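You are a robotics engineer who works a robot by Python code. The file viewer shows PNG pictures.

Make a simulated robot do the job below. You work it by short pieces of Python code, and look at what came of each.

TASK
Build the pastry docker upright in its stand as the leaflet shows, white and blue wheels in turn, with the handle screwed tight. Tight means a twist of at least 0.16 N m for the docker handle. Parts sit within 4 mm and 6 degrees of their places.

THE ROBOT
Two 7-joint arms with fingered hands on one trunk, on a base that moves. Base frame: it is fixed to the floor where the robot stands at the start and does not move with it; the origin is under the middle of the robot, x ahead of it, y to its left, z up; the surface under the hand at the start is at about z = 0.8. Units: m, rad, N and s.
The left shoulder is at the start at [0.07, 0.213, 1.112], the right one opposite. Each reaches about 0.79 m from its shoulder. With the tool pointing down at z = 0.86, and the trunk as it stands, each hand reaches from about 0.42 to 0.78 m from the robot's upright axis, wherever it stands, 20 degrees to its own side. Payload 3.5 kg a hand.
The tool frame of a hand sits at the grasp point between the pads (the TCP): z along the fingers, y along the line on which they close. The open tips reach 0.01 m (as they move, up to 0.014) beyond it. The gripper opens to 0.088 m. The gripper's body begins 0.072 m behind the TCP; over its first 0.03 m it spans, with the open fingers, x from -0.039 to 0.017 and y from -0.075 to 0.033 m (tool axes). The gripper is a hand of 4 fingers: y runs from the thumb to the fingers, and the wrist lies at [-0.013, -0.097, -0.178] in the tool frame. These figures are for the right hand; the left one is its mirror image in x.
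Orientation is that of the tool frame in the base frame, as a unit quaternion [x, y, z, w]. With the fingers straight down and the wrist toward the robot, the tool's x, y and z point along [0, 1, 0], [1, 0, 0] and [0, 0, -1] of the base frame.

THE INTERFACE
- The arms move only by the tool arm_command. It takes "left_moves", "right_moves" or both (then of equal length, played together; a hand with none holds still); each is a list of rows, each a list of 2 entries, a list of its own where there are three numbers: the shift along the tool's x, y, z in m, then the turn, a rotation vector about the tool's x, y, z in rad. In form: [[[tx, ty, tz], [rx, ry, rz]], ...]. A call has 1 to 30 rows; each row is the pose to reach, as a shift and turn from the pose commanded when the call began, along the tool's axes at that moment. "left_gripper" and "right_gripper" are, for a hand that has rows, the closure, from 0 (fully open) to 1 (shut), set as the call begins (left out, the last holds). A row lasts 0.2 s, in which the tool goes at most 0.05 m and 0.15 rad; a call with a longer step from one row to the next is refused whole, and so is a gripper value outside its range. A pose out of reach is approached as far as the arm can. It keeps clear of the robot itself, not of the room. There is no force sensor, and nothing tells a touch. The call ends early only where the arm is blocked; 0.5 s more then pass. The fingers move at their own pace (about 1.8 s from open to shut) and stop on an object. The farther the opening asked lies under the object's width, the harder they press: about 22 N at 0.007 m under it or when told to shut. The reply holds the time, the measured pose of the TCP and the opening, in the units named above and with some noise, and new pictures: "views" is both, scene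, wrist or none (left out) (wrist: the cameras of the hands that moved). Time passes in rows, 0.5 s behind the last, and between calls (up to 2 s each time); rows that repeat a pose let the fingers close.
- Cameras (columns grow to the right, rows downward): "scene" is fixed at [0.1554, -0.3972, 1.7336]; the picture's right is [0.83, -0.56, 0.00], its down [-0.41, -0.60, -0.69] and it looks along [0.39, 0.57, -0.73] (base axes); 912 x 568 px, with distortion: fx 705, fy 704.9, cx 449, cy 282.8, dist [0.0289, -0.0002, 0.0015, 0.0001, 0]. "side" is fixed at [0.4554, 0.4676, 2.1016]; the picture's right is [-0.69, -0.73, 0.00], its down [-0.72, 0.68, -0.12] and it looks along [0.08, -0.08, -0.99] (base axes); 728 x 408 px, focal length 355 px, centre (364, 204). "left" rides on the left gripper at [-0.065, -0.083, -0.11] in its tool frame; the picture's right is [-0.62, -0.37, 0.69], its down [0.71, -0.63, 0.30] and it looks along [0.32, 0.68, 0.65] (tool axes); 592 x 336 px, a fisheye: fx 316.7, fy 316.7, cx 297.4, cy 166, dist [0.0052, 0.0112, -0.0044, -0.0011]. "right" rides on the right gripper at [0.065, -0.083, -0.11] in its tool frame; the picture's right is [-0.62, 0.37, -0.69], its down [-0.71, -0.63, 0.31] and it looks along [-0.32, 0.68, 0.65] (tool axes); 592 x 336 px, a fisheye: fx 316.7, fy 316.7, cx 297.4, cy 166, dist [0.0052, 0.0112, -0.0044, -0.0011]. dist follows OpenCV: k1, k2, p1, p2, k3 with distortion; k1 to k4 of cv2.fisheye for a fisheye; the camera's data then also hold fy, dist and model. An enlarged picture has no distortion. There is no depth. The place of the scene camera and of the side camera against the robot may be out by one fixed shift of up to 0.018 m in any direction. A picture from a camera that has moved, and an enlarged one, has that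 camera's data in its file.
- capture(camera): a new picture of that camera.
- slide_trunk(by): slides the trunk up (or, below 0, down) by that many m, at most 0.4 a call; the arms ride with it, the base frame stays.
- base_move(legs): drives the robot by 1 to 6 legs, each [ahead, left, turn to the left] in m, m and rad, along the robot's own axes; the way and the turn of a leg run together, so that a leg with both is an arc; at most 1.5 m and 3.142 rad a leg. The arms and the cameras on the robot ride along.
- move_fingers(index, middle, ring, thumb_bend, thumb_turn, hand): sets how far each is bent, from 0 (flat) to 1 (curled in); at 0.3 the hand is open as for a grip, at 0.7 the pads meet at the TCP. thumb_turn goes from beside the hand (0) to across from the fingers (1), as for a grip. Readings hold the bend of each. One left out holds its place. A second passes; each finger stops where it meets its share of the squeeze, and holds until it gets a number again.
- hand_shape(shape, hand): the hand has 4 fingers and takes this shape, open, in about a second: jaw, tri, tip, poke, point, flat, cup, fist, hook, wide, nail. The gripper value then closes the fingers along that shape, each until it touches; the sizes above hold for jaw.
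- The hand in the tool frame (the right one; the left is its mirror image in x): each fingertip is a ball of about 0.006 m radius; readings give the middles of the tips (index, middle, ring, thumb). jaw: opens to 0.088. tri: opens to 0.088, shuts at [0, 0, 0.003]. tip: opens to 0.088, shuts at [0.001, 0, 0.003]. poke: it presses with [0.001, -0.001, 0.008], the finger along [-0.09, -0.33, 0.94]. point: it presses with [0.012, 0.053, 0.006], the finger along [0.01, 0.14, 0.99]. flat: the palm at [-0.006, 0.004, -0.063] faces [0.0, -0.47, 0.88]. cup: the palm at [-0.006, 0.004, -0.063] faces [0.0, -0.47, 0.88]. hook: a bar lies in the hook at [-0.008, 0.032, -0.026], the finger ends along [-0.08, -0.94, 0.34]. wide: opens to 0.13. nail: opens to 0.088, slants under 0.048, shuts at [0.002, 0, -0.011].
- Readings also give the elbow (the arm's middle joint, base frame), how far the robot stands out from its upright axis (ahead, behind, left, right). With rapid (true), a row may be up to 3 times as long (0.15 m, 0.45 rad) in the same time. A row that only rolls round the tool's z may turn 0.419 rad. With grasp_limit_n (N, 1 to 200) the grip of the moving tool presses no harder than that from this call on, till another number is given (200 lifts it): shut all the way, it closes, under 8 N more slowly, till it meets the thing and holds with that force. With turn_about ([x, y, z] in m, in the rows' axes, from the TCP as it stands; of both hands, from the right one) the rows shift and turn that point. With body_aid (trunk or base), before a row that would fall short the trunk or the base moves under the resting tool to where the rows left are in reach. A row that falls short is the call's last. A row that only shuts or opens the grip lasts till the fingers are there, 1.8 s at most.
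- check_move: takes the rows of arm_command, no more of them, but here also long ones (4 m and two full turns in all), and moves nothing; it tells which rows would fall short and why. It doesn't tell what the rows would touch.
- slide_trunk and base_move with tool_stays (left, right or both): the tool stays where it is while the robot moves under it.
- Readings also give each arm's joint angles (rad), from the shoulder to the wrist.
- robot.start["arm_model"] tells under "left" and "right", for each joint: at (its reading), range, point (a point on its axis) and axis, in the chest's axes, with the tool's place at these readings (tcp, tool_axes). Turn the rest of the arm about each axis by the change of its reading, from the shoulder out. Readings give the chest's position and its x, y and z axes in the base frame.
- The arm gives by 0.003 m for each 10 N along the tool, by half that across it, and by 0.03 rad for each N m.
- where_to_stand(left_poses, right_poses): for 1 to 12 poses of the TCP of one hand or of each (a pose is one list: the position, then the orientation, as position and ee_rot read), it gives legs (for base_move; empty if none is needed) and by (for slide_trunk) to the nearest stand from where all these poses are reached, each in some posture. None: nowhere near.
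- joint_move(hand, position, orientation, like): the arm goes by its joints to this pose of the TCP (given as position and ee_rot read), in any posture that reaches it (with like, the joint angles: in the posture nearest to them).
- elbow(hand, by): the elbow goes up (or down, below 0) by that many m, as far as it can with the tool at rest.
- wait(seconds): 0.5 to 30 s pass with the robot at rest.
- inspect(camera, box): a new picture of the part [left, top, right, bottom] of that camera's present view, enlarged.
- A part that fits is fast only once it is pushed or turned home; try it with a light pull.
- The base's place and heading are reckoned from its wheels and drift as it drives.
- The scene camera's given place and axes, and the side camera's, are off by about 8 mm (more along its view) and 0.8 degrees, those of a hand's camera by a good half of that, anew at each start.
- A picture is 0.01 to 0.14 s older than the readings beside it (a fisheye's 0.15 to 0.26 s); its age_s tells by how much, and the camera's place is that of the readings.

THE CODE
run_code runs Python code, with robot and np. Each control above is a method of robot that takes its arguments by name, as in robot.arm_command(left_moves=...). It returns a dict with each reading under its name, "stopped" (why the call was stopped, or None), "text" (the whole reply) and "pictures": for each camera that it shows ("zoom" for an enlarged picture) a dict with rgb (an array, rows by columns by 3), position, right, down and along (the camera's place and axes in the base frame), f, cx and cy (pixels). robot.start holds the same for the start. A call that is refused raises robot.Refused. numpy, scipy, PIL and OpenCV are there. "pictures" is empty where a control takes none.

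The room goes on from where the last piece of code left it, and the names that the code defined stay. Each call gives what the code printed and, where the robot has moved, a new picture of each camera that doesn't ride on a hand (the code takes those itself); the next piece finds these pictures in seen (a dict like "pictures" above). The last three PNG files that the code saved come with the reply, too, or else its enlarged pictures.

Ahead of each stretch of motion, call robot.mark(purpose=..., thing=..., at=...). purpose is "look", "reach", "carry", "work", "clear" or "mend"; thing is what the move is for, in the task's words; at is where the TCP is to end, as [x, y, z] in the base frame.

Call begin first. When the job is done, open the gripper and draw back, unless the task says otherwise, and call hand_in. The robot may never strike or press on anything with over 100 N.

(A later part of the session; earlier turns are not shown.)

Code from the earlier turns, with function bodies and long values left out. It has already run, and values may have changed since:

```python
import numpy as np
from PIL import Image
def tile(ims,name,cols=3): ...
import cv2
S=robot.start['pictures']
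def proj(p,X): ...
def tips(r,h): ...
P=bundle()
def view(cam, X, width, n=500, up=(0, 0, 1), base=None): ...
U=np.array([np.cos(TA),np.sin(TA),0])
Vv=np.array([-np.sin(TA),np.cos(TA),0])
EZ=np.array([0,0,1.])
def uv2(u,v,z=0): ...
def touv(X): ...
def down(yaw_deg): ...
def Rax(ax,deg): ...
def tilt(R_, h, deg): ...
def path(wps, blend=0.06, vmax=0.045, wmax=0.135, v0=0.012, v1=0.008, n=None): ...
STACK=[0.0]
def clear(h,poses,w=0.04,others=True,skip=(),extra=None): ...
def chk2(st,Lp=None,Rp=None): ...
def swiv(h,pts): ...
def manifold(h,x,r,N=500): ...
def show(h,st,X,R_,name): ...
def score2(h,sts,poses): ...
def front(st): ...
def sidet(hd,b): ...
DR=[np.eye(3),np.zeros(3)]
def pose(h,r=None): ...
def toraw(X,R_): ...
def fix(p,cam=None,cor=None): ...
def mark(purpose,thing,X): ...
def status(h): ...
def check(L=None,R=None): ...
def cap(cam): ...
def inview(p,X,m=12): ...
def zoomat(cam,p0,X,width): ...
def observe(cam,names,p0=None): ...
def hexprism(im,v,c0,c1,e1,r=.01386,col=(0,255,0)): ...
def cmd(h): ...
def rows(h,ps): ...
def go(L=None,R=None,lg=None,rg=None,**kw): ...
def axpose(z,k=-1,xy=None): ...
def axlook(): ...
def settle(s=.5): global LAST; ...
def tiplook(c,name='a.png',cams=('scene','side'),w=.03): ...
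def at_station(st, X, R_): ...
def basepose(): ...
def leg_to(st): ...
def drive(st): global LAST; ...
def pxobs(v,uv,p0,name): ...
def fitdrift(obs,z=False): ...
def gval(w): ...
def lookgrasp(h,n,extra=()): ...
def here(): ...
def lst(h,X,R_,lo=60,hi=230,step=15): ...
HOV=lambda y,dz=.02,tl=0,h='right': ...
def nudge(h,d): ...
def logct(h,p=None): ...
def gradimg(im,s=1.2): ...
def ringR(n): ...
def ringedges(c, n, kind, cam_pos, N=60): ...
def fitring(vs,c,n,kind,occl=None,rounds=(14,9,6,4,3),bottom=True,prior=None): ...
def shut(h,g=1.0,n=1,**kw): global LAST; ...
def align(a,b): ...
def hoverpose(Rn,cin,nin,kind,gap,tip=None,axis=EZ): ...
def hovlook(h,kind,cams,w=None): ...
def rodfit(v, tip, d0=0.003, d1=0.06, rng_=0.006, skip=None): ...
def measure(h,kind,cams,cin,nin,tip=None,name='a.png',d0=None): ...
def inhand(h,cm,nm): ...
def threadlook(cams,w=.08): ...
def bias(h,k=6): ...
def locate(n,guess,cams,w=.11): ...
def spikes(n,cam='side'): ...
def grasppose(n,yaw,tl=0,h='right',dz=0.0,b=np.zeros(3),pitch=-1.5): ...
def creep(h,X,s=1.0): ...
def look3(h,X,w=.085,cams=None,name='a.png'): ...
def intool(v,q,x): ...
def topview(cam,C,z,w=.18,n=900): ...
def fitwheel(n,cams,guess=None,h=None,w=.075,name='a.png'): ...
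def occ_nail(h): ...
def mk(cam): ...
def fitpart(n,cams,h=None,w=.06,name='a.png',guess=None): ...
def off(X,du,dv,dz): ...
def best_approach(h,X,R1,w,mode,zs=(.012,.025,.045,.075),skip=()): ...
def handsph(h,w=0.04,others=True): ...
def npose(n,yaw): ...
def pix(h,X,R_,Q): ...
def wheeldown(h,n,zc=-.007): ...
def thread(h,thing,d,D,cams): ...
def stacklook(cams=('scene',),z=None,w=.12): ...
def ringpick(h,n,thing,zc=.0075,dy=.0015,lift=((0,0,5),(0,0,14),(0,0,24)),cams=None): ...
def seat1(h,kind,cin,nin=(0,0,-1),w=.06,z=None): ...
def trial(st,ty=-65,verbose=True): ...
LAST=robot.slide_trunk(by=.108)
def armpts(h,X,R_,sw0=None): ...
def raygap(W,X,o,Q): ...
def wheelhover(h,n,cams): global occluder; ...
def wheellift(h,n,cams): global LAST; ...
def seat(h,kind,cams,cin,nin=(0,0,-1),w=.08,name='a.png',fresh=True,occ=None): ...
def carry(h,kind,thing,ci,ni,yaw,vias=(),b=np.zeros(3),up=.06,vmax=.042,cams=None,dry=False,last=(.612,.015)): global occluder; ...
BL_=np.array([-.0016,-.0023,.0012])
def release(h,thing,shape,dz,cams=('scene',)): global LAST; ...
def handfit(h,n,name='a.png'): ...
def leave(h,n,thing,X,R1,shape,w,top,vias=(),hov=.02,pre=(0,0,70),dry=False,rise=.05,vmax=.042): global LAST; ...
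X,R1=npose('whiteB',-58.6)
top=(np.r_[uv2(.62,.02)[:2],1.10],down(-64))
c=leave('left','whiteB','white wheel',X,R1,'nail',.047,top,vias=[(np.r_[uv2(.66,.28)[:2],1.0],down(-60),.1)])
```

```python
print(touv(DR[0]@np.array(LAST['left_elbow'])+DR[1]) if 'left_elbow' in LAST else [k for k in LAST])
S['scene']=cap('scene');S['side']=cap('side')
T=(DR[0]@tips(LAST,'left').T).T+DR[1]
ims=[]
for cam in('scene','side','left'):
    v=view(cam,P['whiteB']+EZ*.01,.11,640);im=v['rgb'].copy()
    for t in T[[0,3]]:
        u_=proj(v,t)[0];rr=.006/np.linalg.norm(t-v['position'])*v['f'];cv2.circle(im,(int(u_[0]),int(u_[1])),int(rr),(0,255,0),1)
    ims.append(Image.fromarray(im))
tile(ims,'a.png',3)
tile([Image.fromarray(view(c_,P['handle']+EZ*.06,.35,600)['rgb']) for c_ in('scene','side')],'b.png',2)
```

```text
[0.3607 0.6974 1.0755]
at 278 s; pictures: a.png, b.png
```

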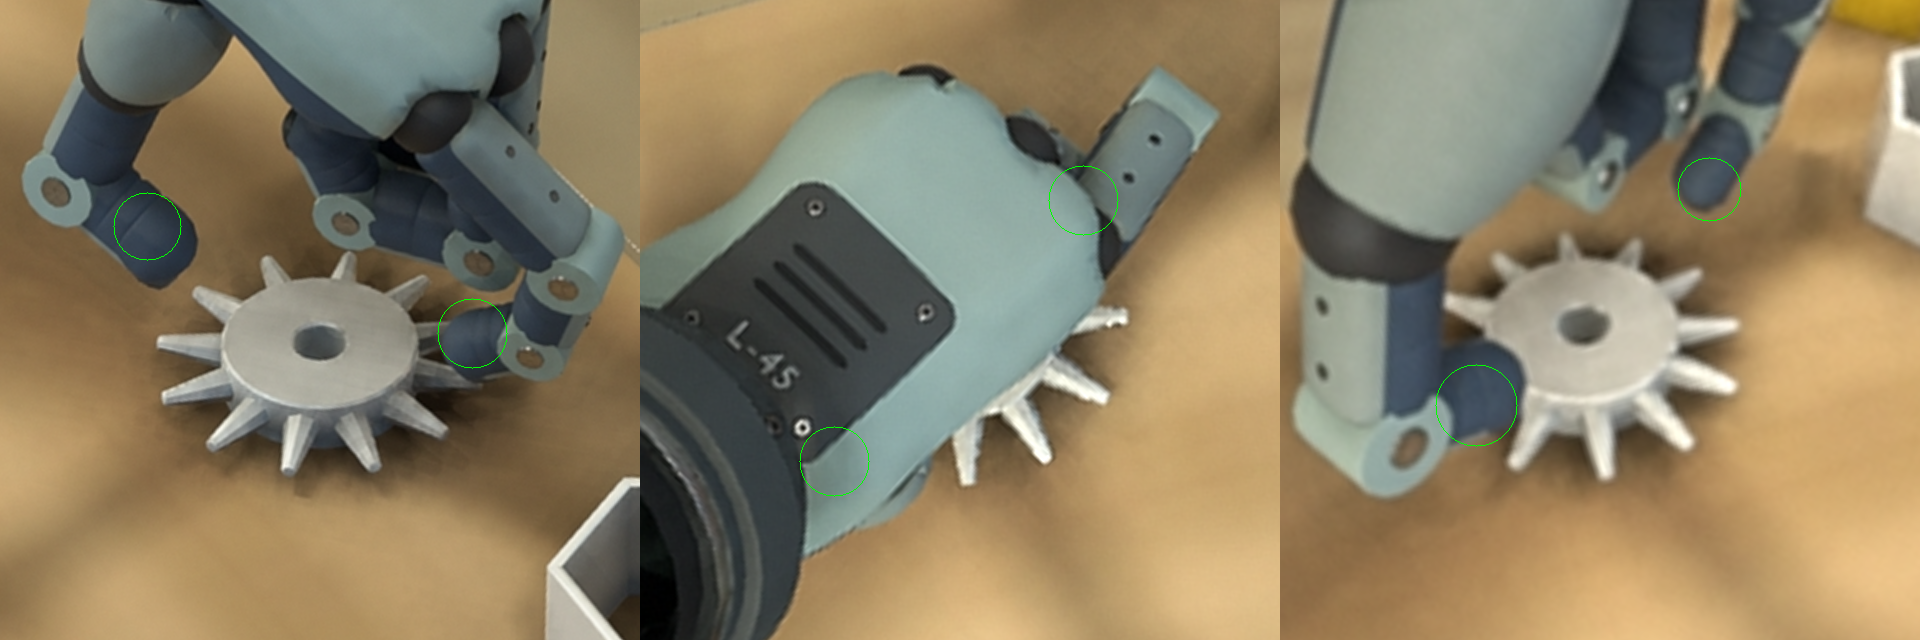

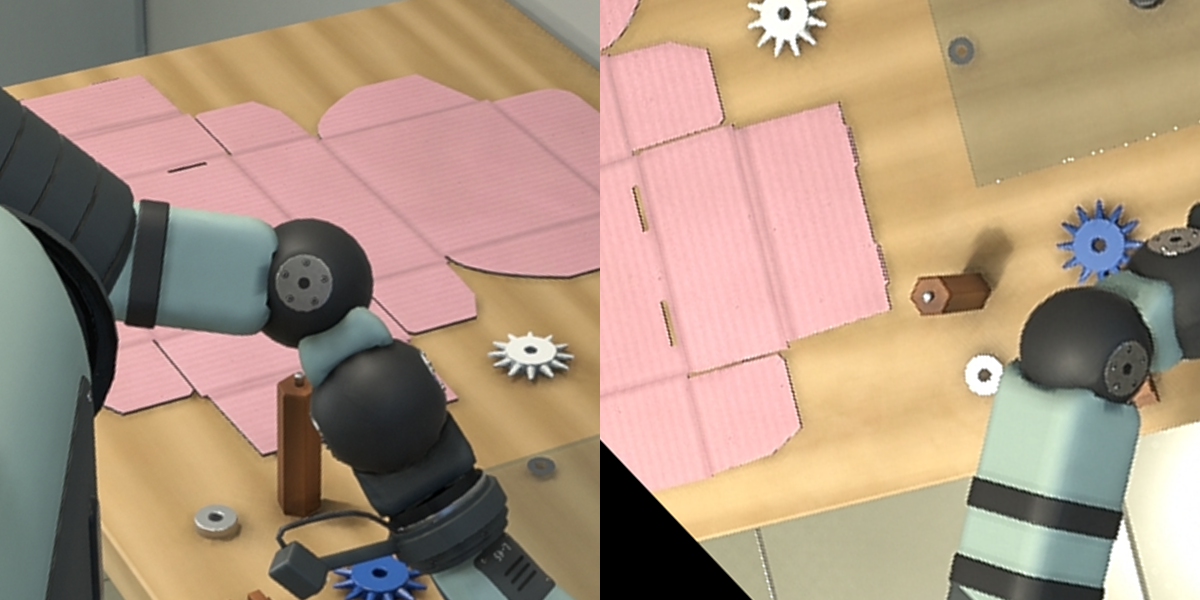

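```python
P['whiteB']=c-pose('left')[1][:,0]*.0005
wheeldown('left','whiteB',-.0075)
shut('left',1.0,3,grasp_limit_n=5)
tp=np.array(LAST['left_fingertips']);print('span',(tp[0,1]-tp[3,1])*1e3,tp.round(4).tolist())
_=look3('left',P['whiteB'],.11)
```

```text
t 278.7 n 3 err mm [-0.8 -2.9  4.2] deg [ 0.15 -0.06 -0.04]
left uvz [0.6203 0.4598 0.7961] w 0.0479 swiv 84 q [ 2.46  2.23  0.43  1.96  0.88  0.19 -2.35] margin 0.33
[-0.0001, 0.0287, -0.0114] [-0.0003, -0.0307, -0.0112] TCP h -3.3 wheel in tool [ 1.5 -2.  -8.3]
t 279.8 w 0.0384 [[-0.0013, 0.0235, -0.0102], [-0.0012, -0.0264, -0.0102]] None z -0.0035
span 49.9 [[-0.0013, 0.0235, -0.0102], [0.0069, -0.0033, -0.0391], [0.0214, -0.0062, -0.0463], [-0.0012, -0.0264, -0.0102]]
at 280 s; pictures: scene, side, a.png
```

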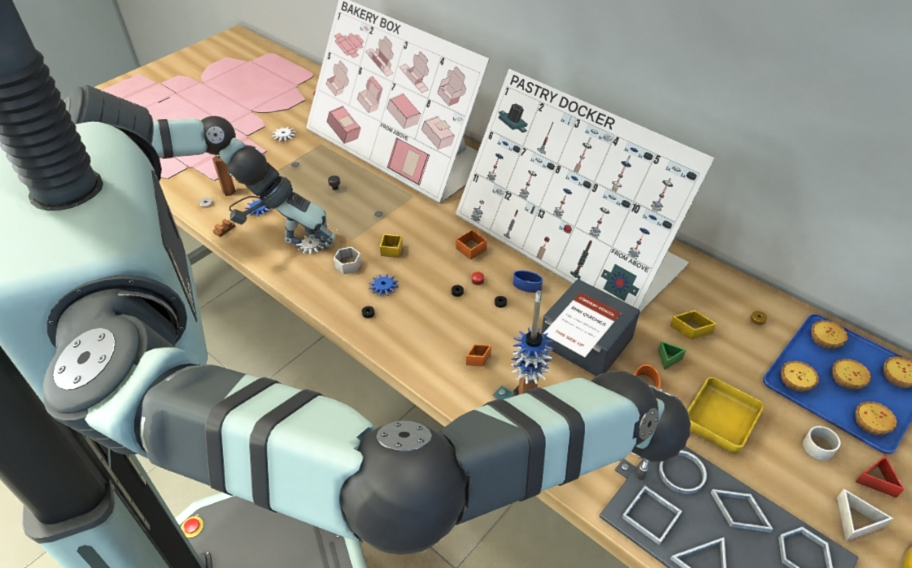

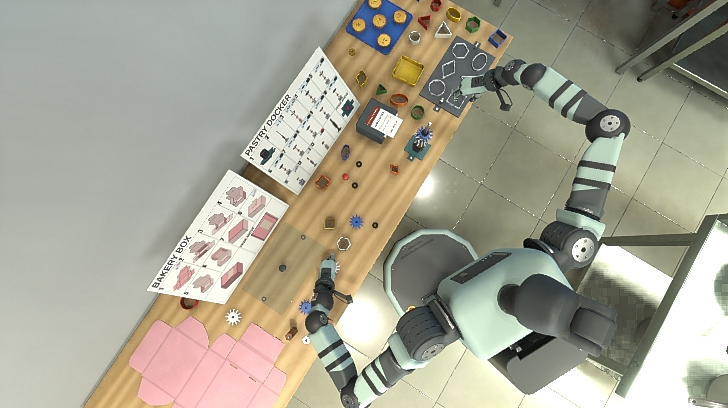

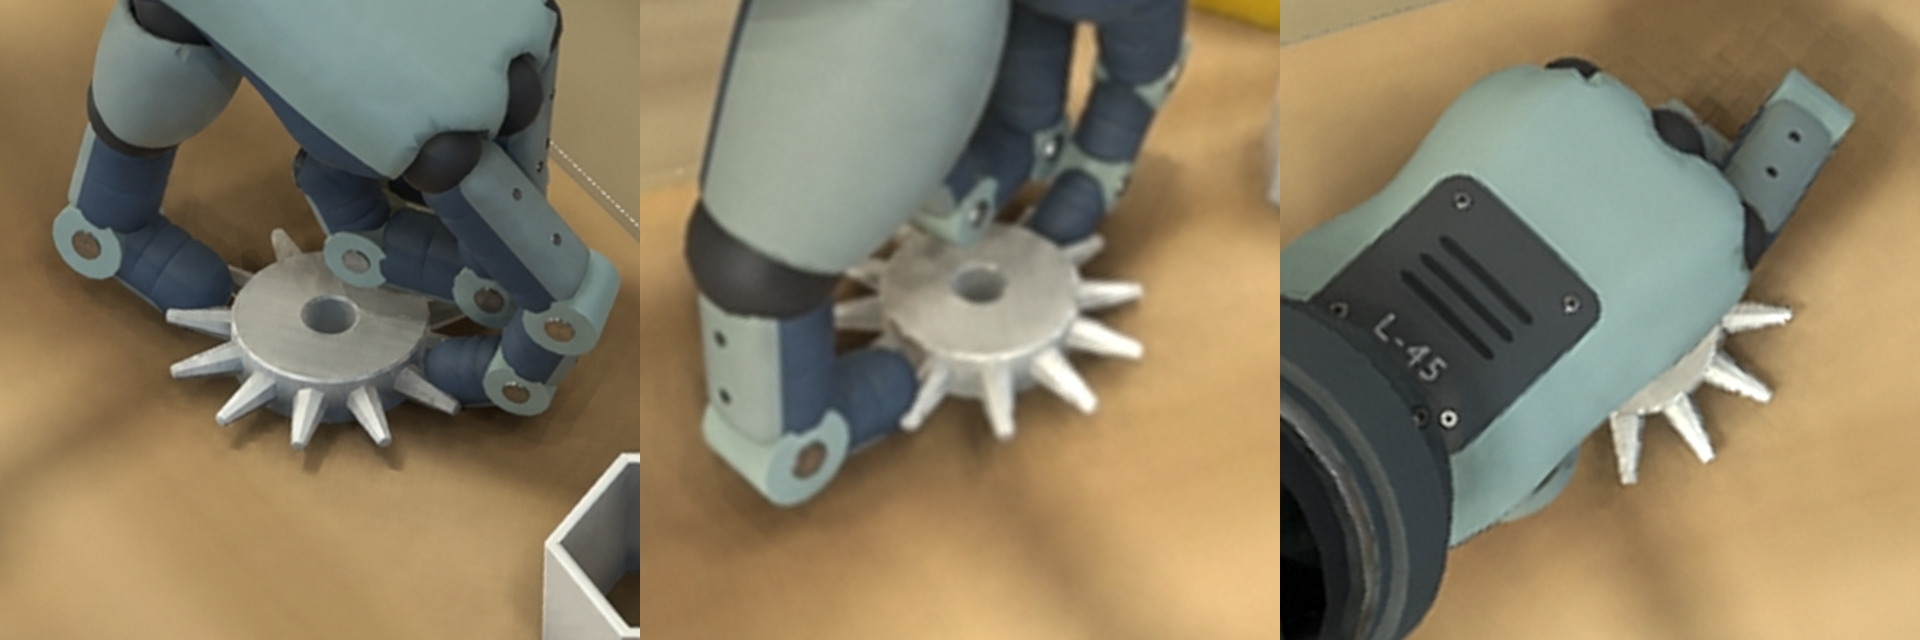

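```python
ci,ni=wheellift('left','whiteB',('left','scene'))
ci,ni=seat('left','w',('left','scene'),np.array([ci[0],ci[1],-.0102]),np.array([.09,-.045,-.995]),name='b.png')
VI=[(np.r_[uv2(.66,.28)[:2],1.0],down(-60),.1)]
ps=carry('left','w','white wheel',ci,ni,-65,b=BL_,vias=VI,dry=True)
print(ci,ni)
```

```text
t 280.9 n 3 err mm [-1.2 -1.2  0.5] deg [0.21 0.09 0.11]
left uvz [0.6203 0.4615 0.8164] w 0.0307 swiv 85 q [ 2.41  2.21  0.51  2.02  0.92  0.18 -2.28] margin 0.36
span 48.4
   left [-0.1 -1.3 -9.9] [ 0.145 -0.04  -0.989] q 0.74
   scene [-2.5 -3.6 -9.8] [ 0.081 -0.032 -0.996] q 0.83
tips [[-0.0027, 0.0189, -0.0088], [0.0069, -0.0033, -0.0391], [-0.0013, -0.0295, -0.0109]] 0.0307 t 280.9
   left [-0.4 -3.7 -9.9] [ 0.107 -0.02  -0.994] q 0.72
   scene [-3.3 -4.9 -9.9] [ 0.07  -0.033 -0.997] q 0.97
tips [[-0.0014, 0.017, -0.0094], [0.0069, -0.0033, -0.0391], [-0.0006, -0.03, -0.0098]] 0.0326 t 281.9
   left [ -0.3  -3.6 -10.2] [ 0.077 -0.051 -0.996] q 0.56
   scene [ -3.7  -4.7 -10.2] [ 0.07  -0.031 -0.997] q 0.89
tips [[-0.0014, 0.017, -0.0094], [0.0069, -0.0033, -0.0391], [-0.0006, -0.03, -0.0098]] 0.0326 t 281.9
20 OK [(19.5, 'rod', 18, 10), (56.8, 'whex', 0, 3), (62.3, 'table', 0, 0)] load [(17.1, 'rod', 14, 34), (59.9, 'whex', 0, 34)]
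[-0.0003 -0.0036 -0.0102] [ 0.0738 -0.0409 -0.9964]
at 282 s; pictures: scene, side, a.png, b.png
```

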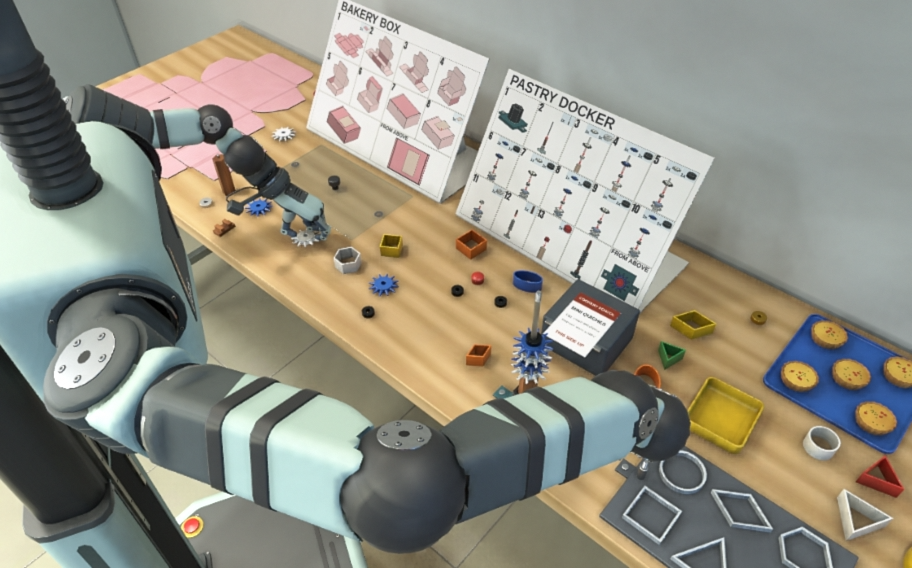

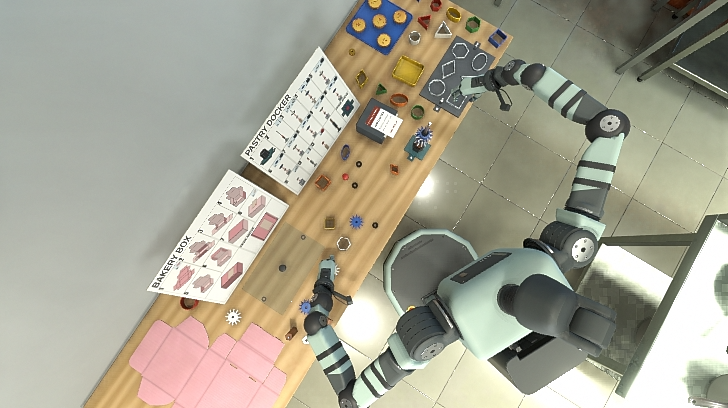

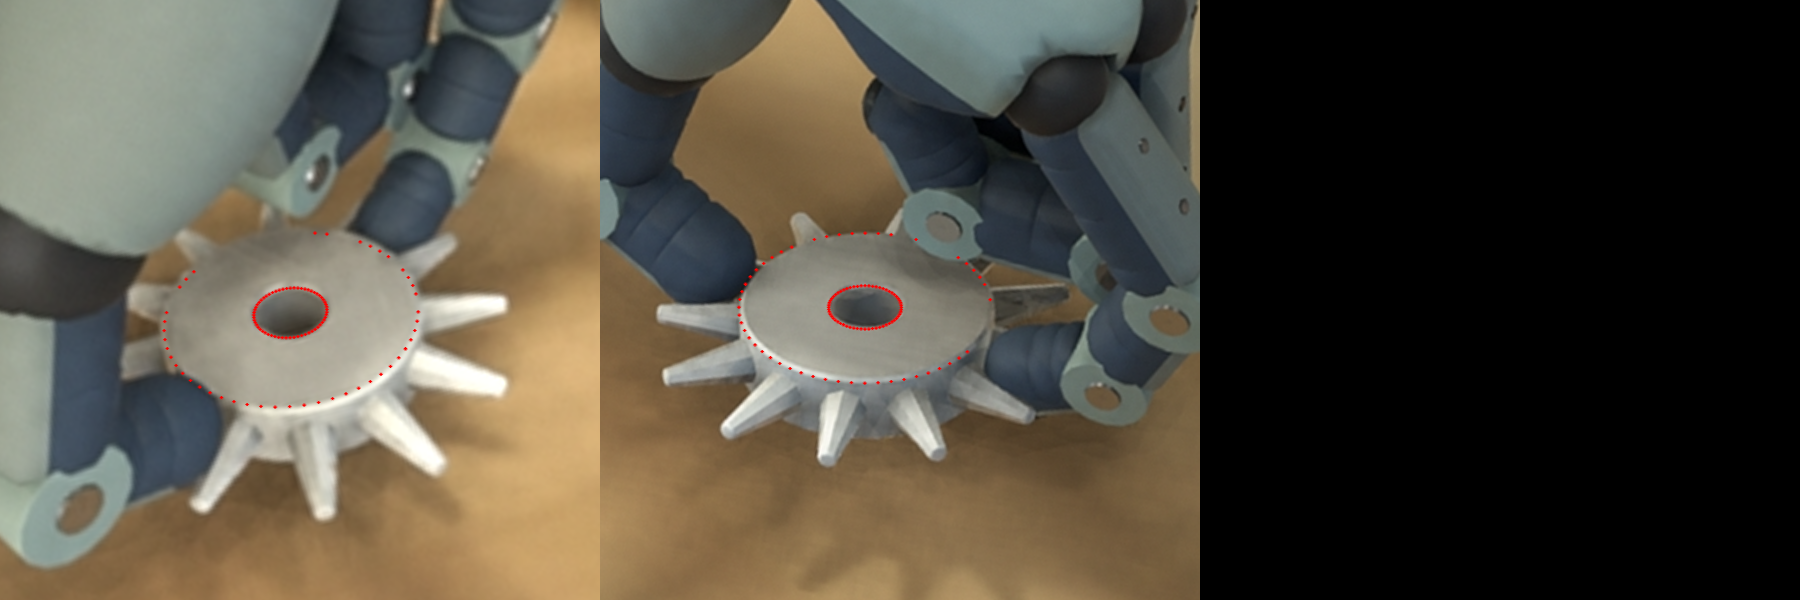

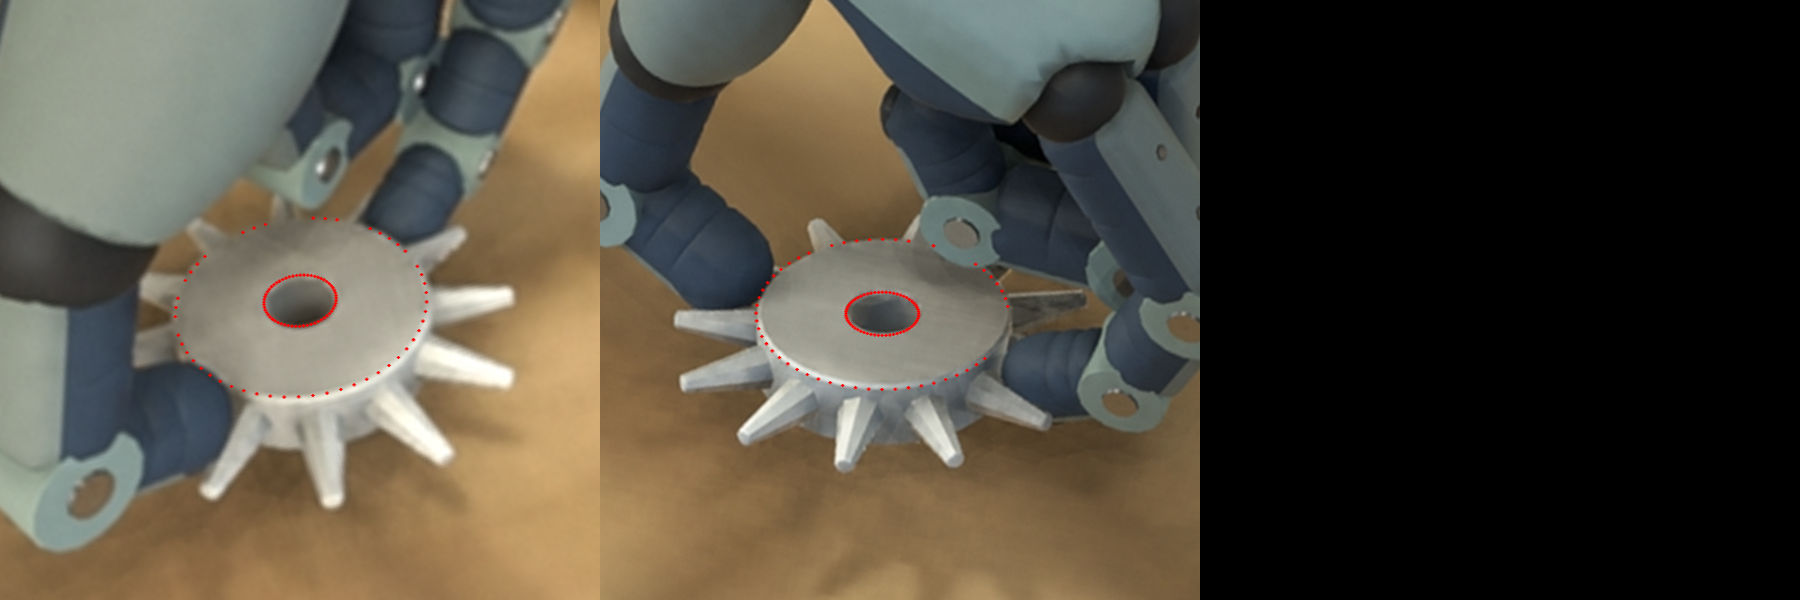

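```python
ni=np.array([.085,-.035,-.996]);ni/=np.linalg.norm(ni);ci=np.array([-.0006,-.004,-.0102])
m=carry('left','w','white wheel',ci,ni,-65,b=BL_,vias=VI)
```

```text
20 OK [(19.2, 'rod', 18, 10), (56.8, 'whex', 0, 3), (62.3, 'table', 0, 0)] load [(17.1, 'rod', 14, 34), (60.0, 'whex', 0, 34)]
t 287.1 n 20 err mm [ 1.1 -1.5  1.7] deg [ 0.14 -0.08  0.12]
left uvz [ 0.5945 -0.0908  1.0797] w 0.0317 swiv 151 q [ 2.2  -0.21  1.    1.27  0.71 -0.24 -0.57] margin 0.19
left rod off -3.0 slope 0.010 sc 19 ring-rod lateral 0.2 tilt [0.1 1.4] q 0.85
scene rod off 0.2 slope 0.000 sc 31 ring-rod lateral -0.6 tilt [0.4 0.2] q 0.59
offset uv mm [-0.9  0.1] gap [12.3 10.6] by arm [ 2.8 -0.3  8.1]
[[-0.0014, 0.017, -0.0094], [0.0069, -0.0033, -0.0391], [-0.0006, -0.03, -0.0098]]
at 288 s; pictures: scene, side, a.png
```

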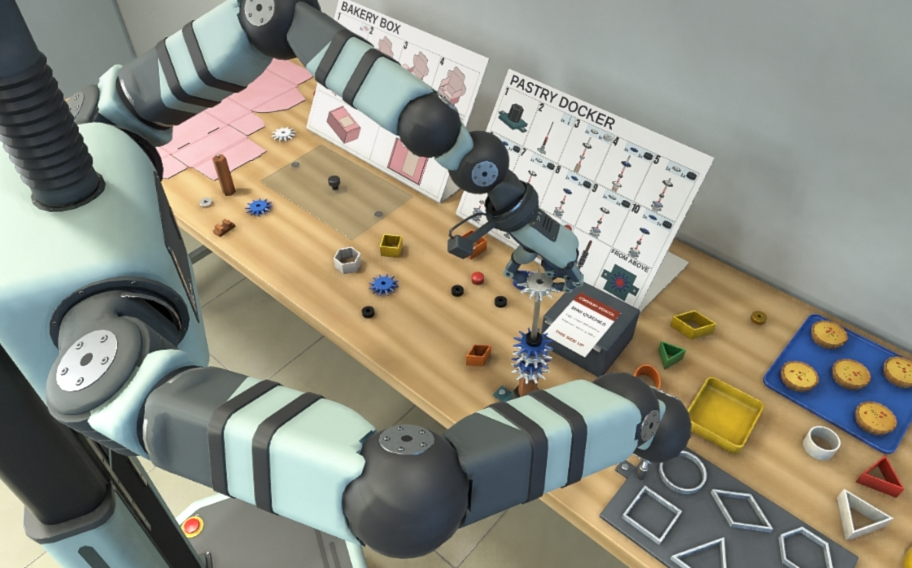

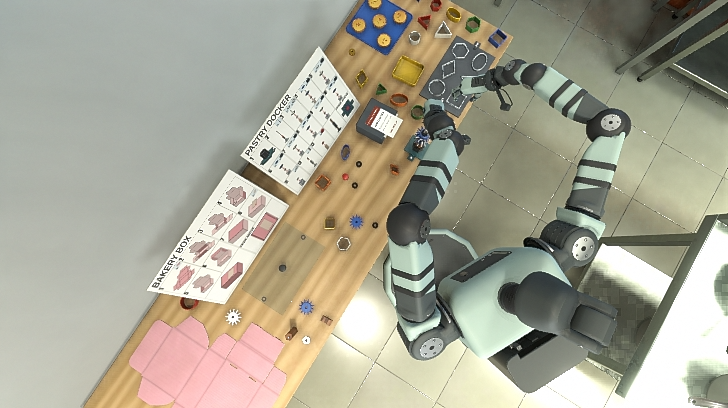

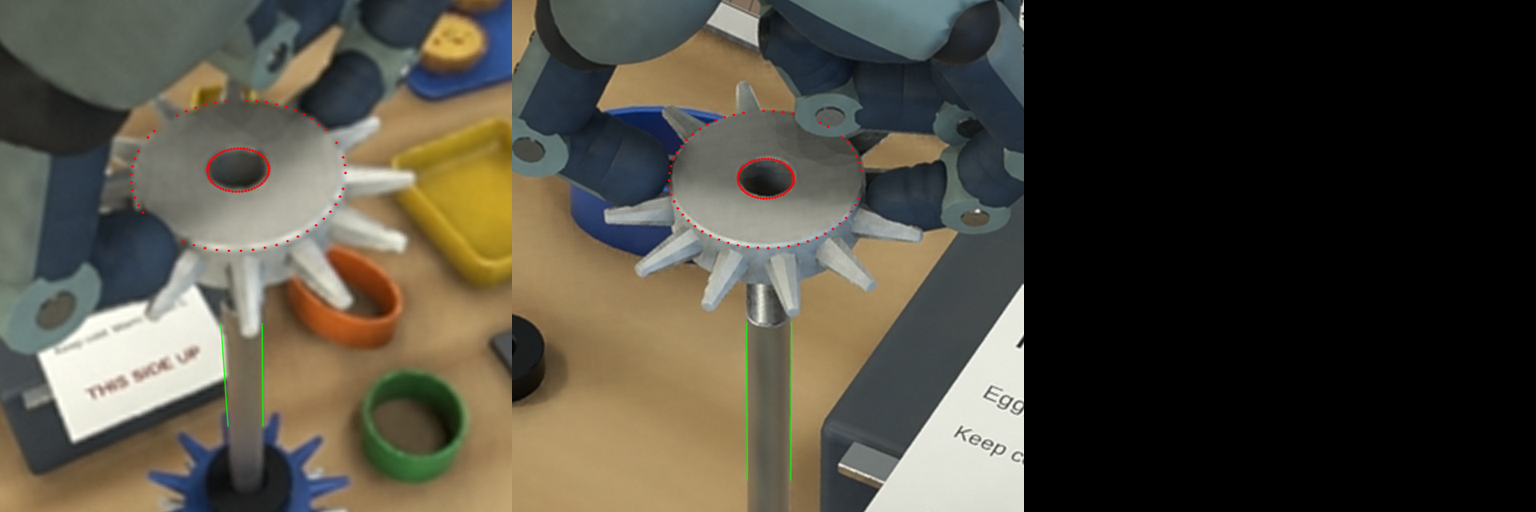

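```python
thread('left','white wheel',U*.0006-Vv*.0002,.0255,('scene','left'))
```

```text
t 289.1 n 6 err mm [ 0.1 -0.8  2. ] deg [0.21 0.06 0.13]
left uvz [ 0.5943 -0.0901  1.0545] w 0.0319 swiv 150 q [ 2.15 -0.21  0.97  1.29  0.69 -0.19 -0.56] margin 0.19
[[-0.0014, 0.017, -0.0094], [0.0069, -0.0033, -0.0391], [0.0203, -0.0098, -0.0458], [-0.0006, -0.03, -0.0098]]
at 289 s; pictures: scene, side, a.png
```

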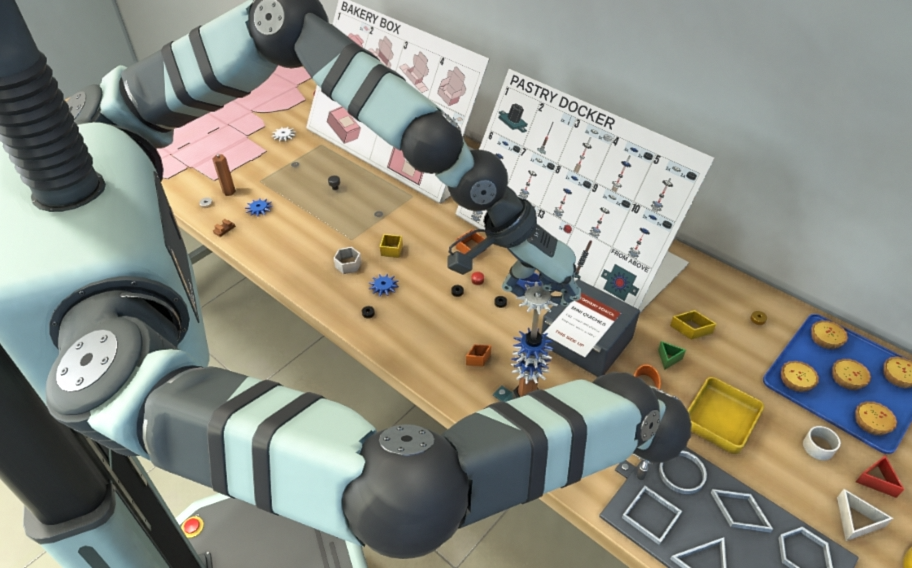

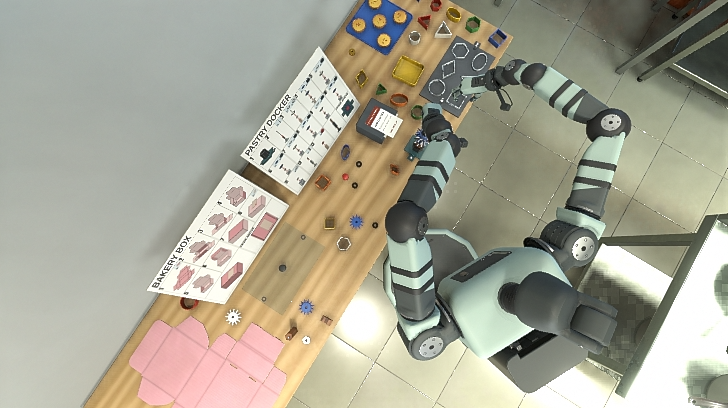

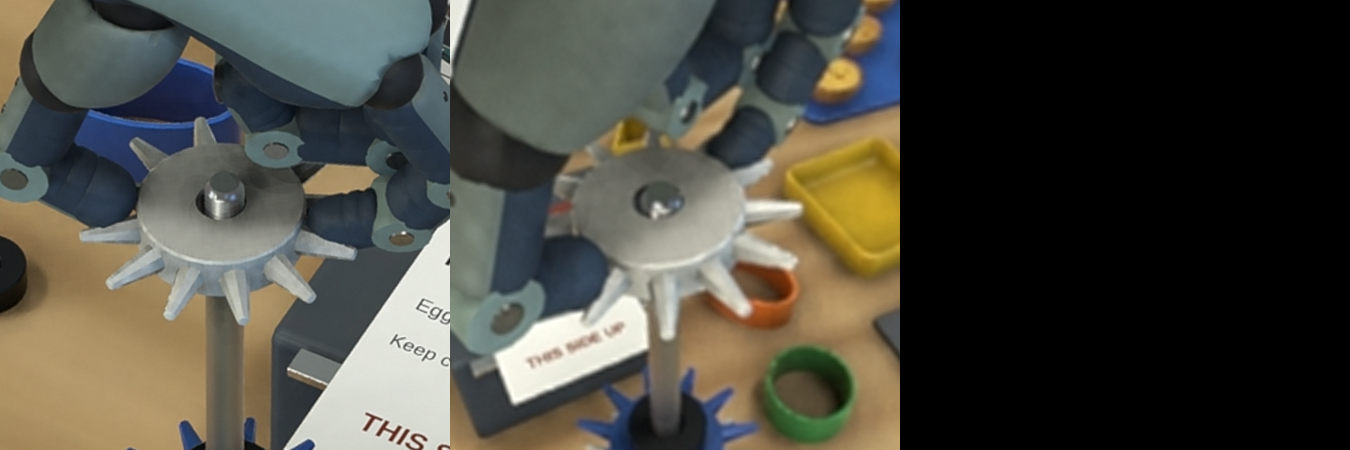

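```python
release('left','white wheel','nail',.0097)
X,R1=grasppose('k2',-90,2.5,'left',dz=.0003,pitch=-.7)
top=(np.r_[uv2(.64,.0)[:2],1.10],down(-72))
_=leave('left','k2','black spacer',X,R1,'tri',.036,top,pre=(-15,0,70),dry=True)
```

```text
290.0 [0.09309999999999999]
6 11 OK
[(19.4, 'rod', 0, 27), (83.7, 'stack', 0, 0)] [(70.2, 'rod', 0, 0), (110.8, 'stack', 0, 0)] [(18.5, 'table', 10, 10), (20.7, 'blueell', 10, 20), (27.3, 'cap', 10, 11)] open [(60.2, 'box', 5, 0), (72.8, 'rod', 0, 2)]
at 291 s; pictures: scene, side, b.png
```

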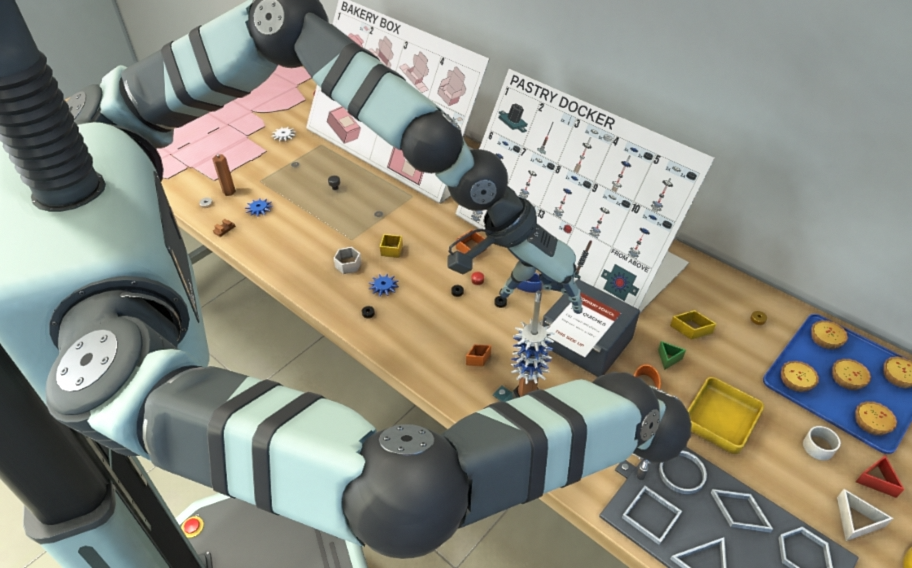

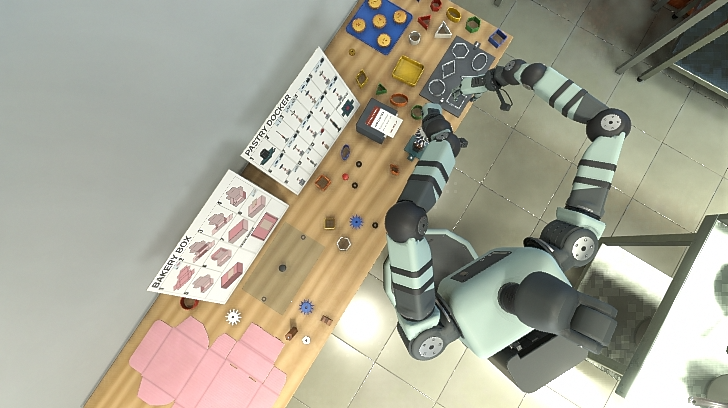

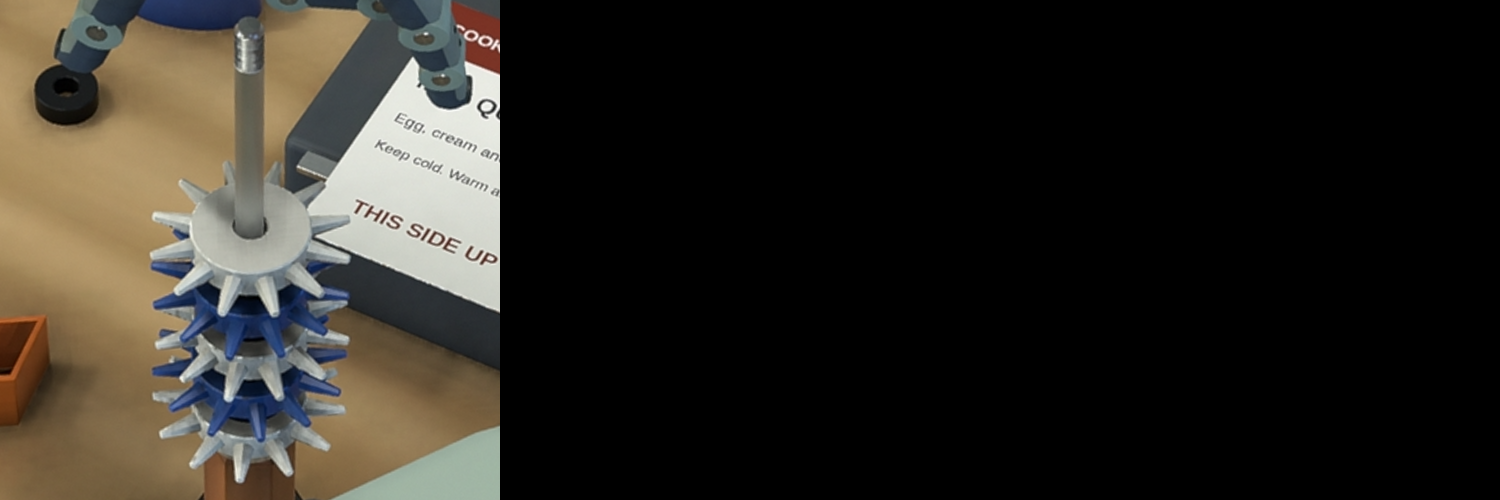

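```python
c=leave('left','k2','black spacer',X+Vv*.002+U*.002,R1,'tri',.036,top,pre=(-15,0,70))
```

```text
6 11 OK
[(19.4, 'rod', 0, 27), (83.7, 'stack', 0, 0)] [(70.2, 'rod', 0, 0), (110.8, 'stack', 0, 0)] [(18.3, 'blueell', 10, 20), (18.5, 'table', 10, 10), (24.9, 'cap', 10, 11)] open [(61.5, 'box', 5, 0), (73.0, 'rod', 0, 2)]
t 296.0 n 11 err mm [-0.2 -0.  -0.1] deg [0.23 0.19 0.03]
left uvz [0.7437 0.0849 0.8271] w 0.0351 swiv 139 q [ 1.61  0.3   0.65  1.13  0.02 -0.32 -1.44] margin 0.70
P in tool [-2.5  1.8 23.6] by hand camera [-0.2 -2.4 19. ] q 0.63 yaw -90.0 [[-0.0067, 0.0237, 0.0033], [0.0083, 0.0241, 0.0031], [0.0002, -0.0236, 0.0037]]
at 296 s; pictures: scene, side, a.png
```

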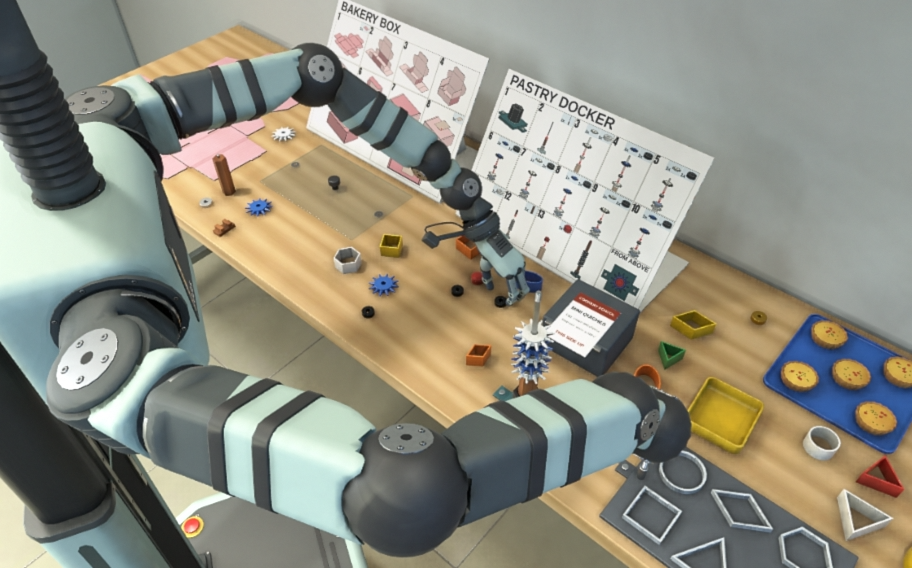

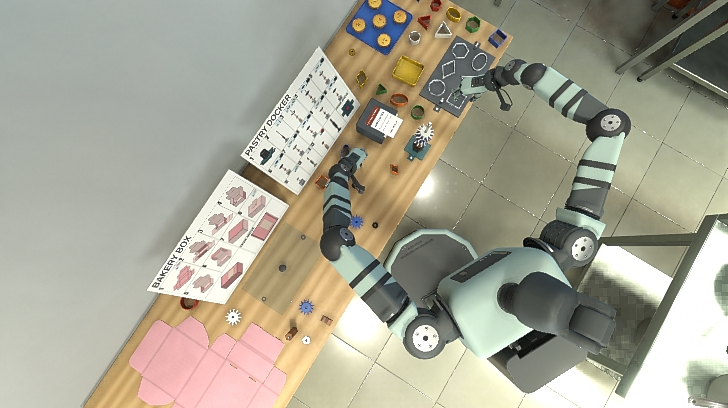

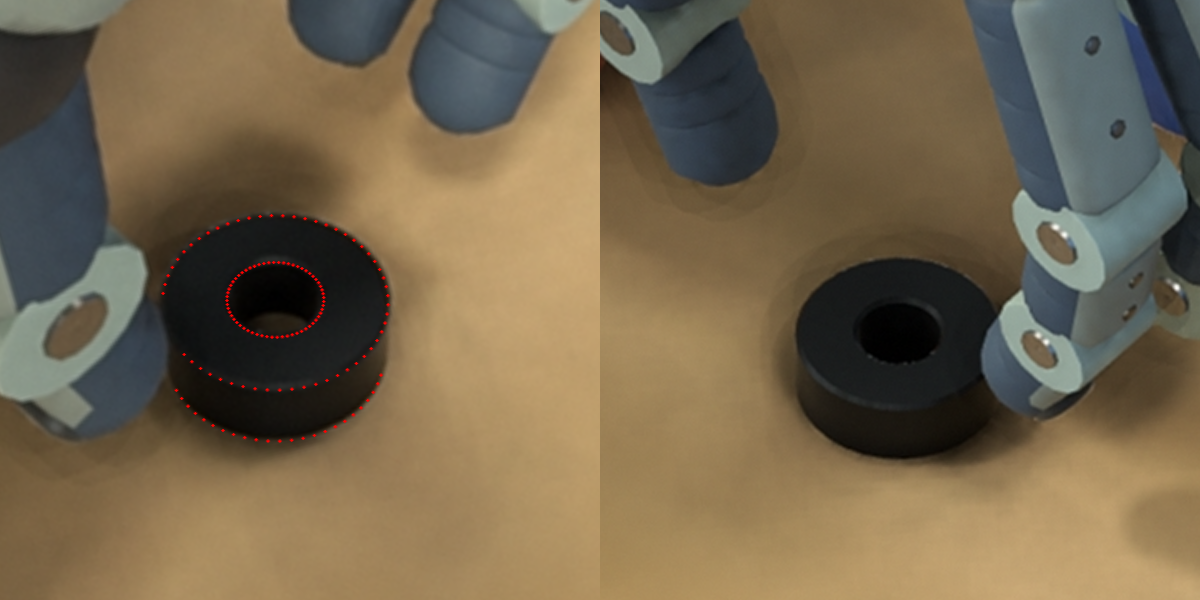

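```python
P['k2']=c
r=ringpick('left','k2','black spacer',dy=.001)
print(r)
if r is not None:
    ci=r[0];nl=cmd('left')[1].T@EZ;ni=nl*.7+r[1]*.3;ni/=np.linalg.norm(ni)
    ps=carry('left','k','black spacer',ci,ni,-65,b=BL_,dry=True,last=(.645,.0))
```

```text
t 297.4 n 3 err mm [ 0.1 -0.3  2.9] deg [0.13 0.07 0.03]
left uvz [0.7446 0.0858 0.8098] w 0.0352 swiv 139 q [ 1.55  0.28  0.64  1.07 -0.01 -0.33 -1.45] margin 0.68
tip heights [7.1 7.9 7.7] part in tool [-0.6 -1.3  6.1]
t 298.5 w 0.0168 [[-0.0079, 0.0128, 0.0043], [0.0005, -0.0184, 0.003]] None z 0.0108
[[-0.0079, 0.0128, 0.0043], [0.0082, 0.0131, 0.0034], [0.02, -0.006, -0.0459], [0.0005, -0.0184, 0.003]] span 31.4
t 299.8 n 3 err mm [0.2 0.7 3. ] deg [0.13 0.07 0.03]
left uvz [0.745  0.0868 0.8339] w 0.0124 swiv 138 q [ 1.63  0.32  0.67  1.16  0.04 -0.32 -1.45] margin 0.72
[[-0.008, 0.0109, 0.0039], [0.0073, 0.0099, 0.0029], [0.0208, -0.005, -0.0508], [0.0011, -0.018, 0.0025]]
   left [-1.2 -1.9  1. ] [ 0.032  0.117 -0.993] q 1.07
tips [[-0.008, 0.0109, 0.0039], [0.0073, 0.0099, 0.0029], [0.0011, -0.018, 0.0025]] 0.0124 t 299.8
(array([-0.0012, -0.0019,  0.001 ]), array([ 0.0322,  0.1166, -0.9927]))
13 OK [(11.8, 'rod', 11, 10), (47.1, 'blueell', 0, 20), (61.6, 'cap', 0, 10)] load [(34.8, 'rod', 7, 40), (76.8, 'blueell', 0, 40)]
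at 300 s; pictures: scene, side, a.png
```

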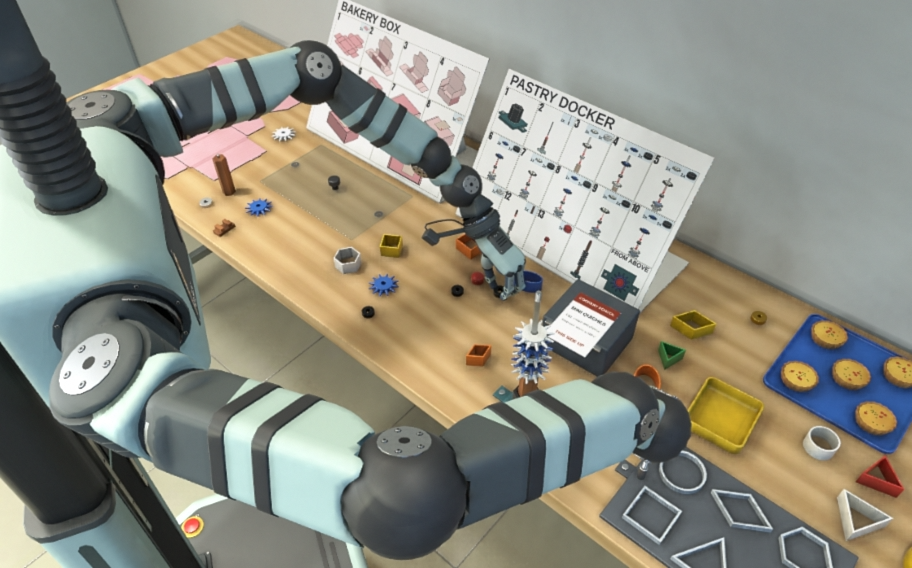

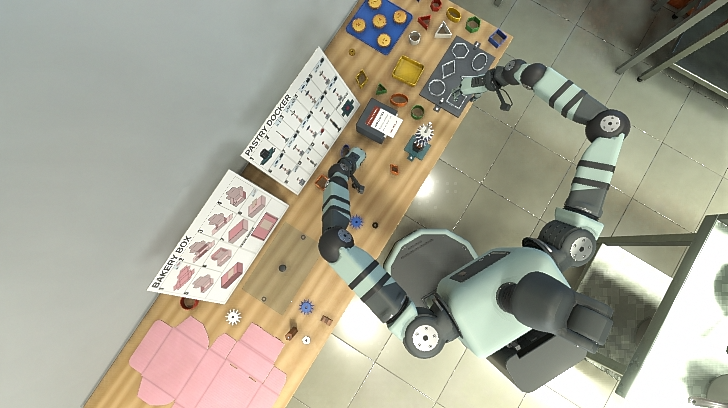

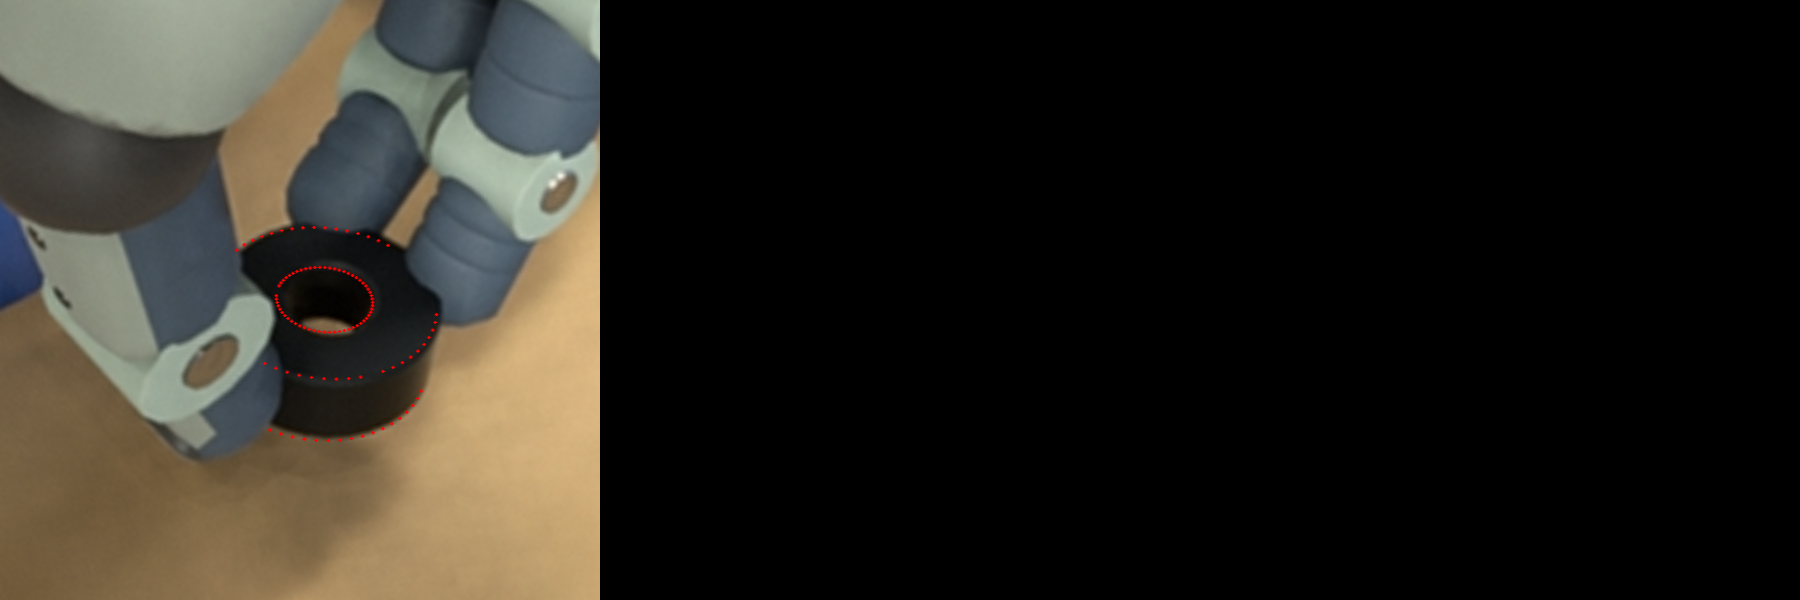

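```python
m=carry('left','k','black spacer',ci,ni,-65,b=BL_,last=(.645,.0))
```

```text
13 OK [(11.8, 'rod', 11, 10), (47.1, 'blueell', 0, 20), (61.6, 'cap', 0, 10)] load [(34.8, 'rod', 7, 40), (76.8, 'blueell', 0, 40)]
t 302.7 n 13 err mm [-0.3 -1.4  0.5] deg [ 0.3   0.03 -0.13]
left uvz [ 0.5921 -0.0889  1.0891] w 0.0126 swiv 147 q [ 2.22 -0.12  1.02  1.37  0.66 -0.16 -0.55] margin 0.28
left rod off -2.1 slope 0.000 sc 28 ring-rod lateral -0.5 tilt [-3.8 -0.4] q 0.66
scene rod off 0.1 slope 0.000 sc 29 ring-rod lateral 1.1 tilt [ 0.5 -0.1] q 0.72
offset uv mm [ 1.6 -0.3] gap [7.8 6.6] by arm [1.4 0.5 7.4]
[[-0.0079, 0.0101, 0.0036], [0.0083, 0.0088, 0.0029], [0.0012, -0.0182, 0.0018]]
at 303 s; pictures: scene, side, a.png
```

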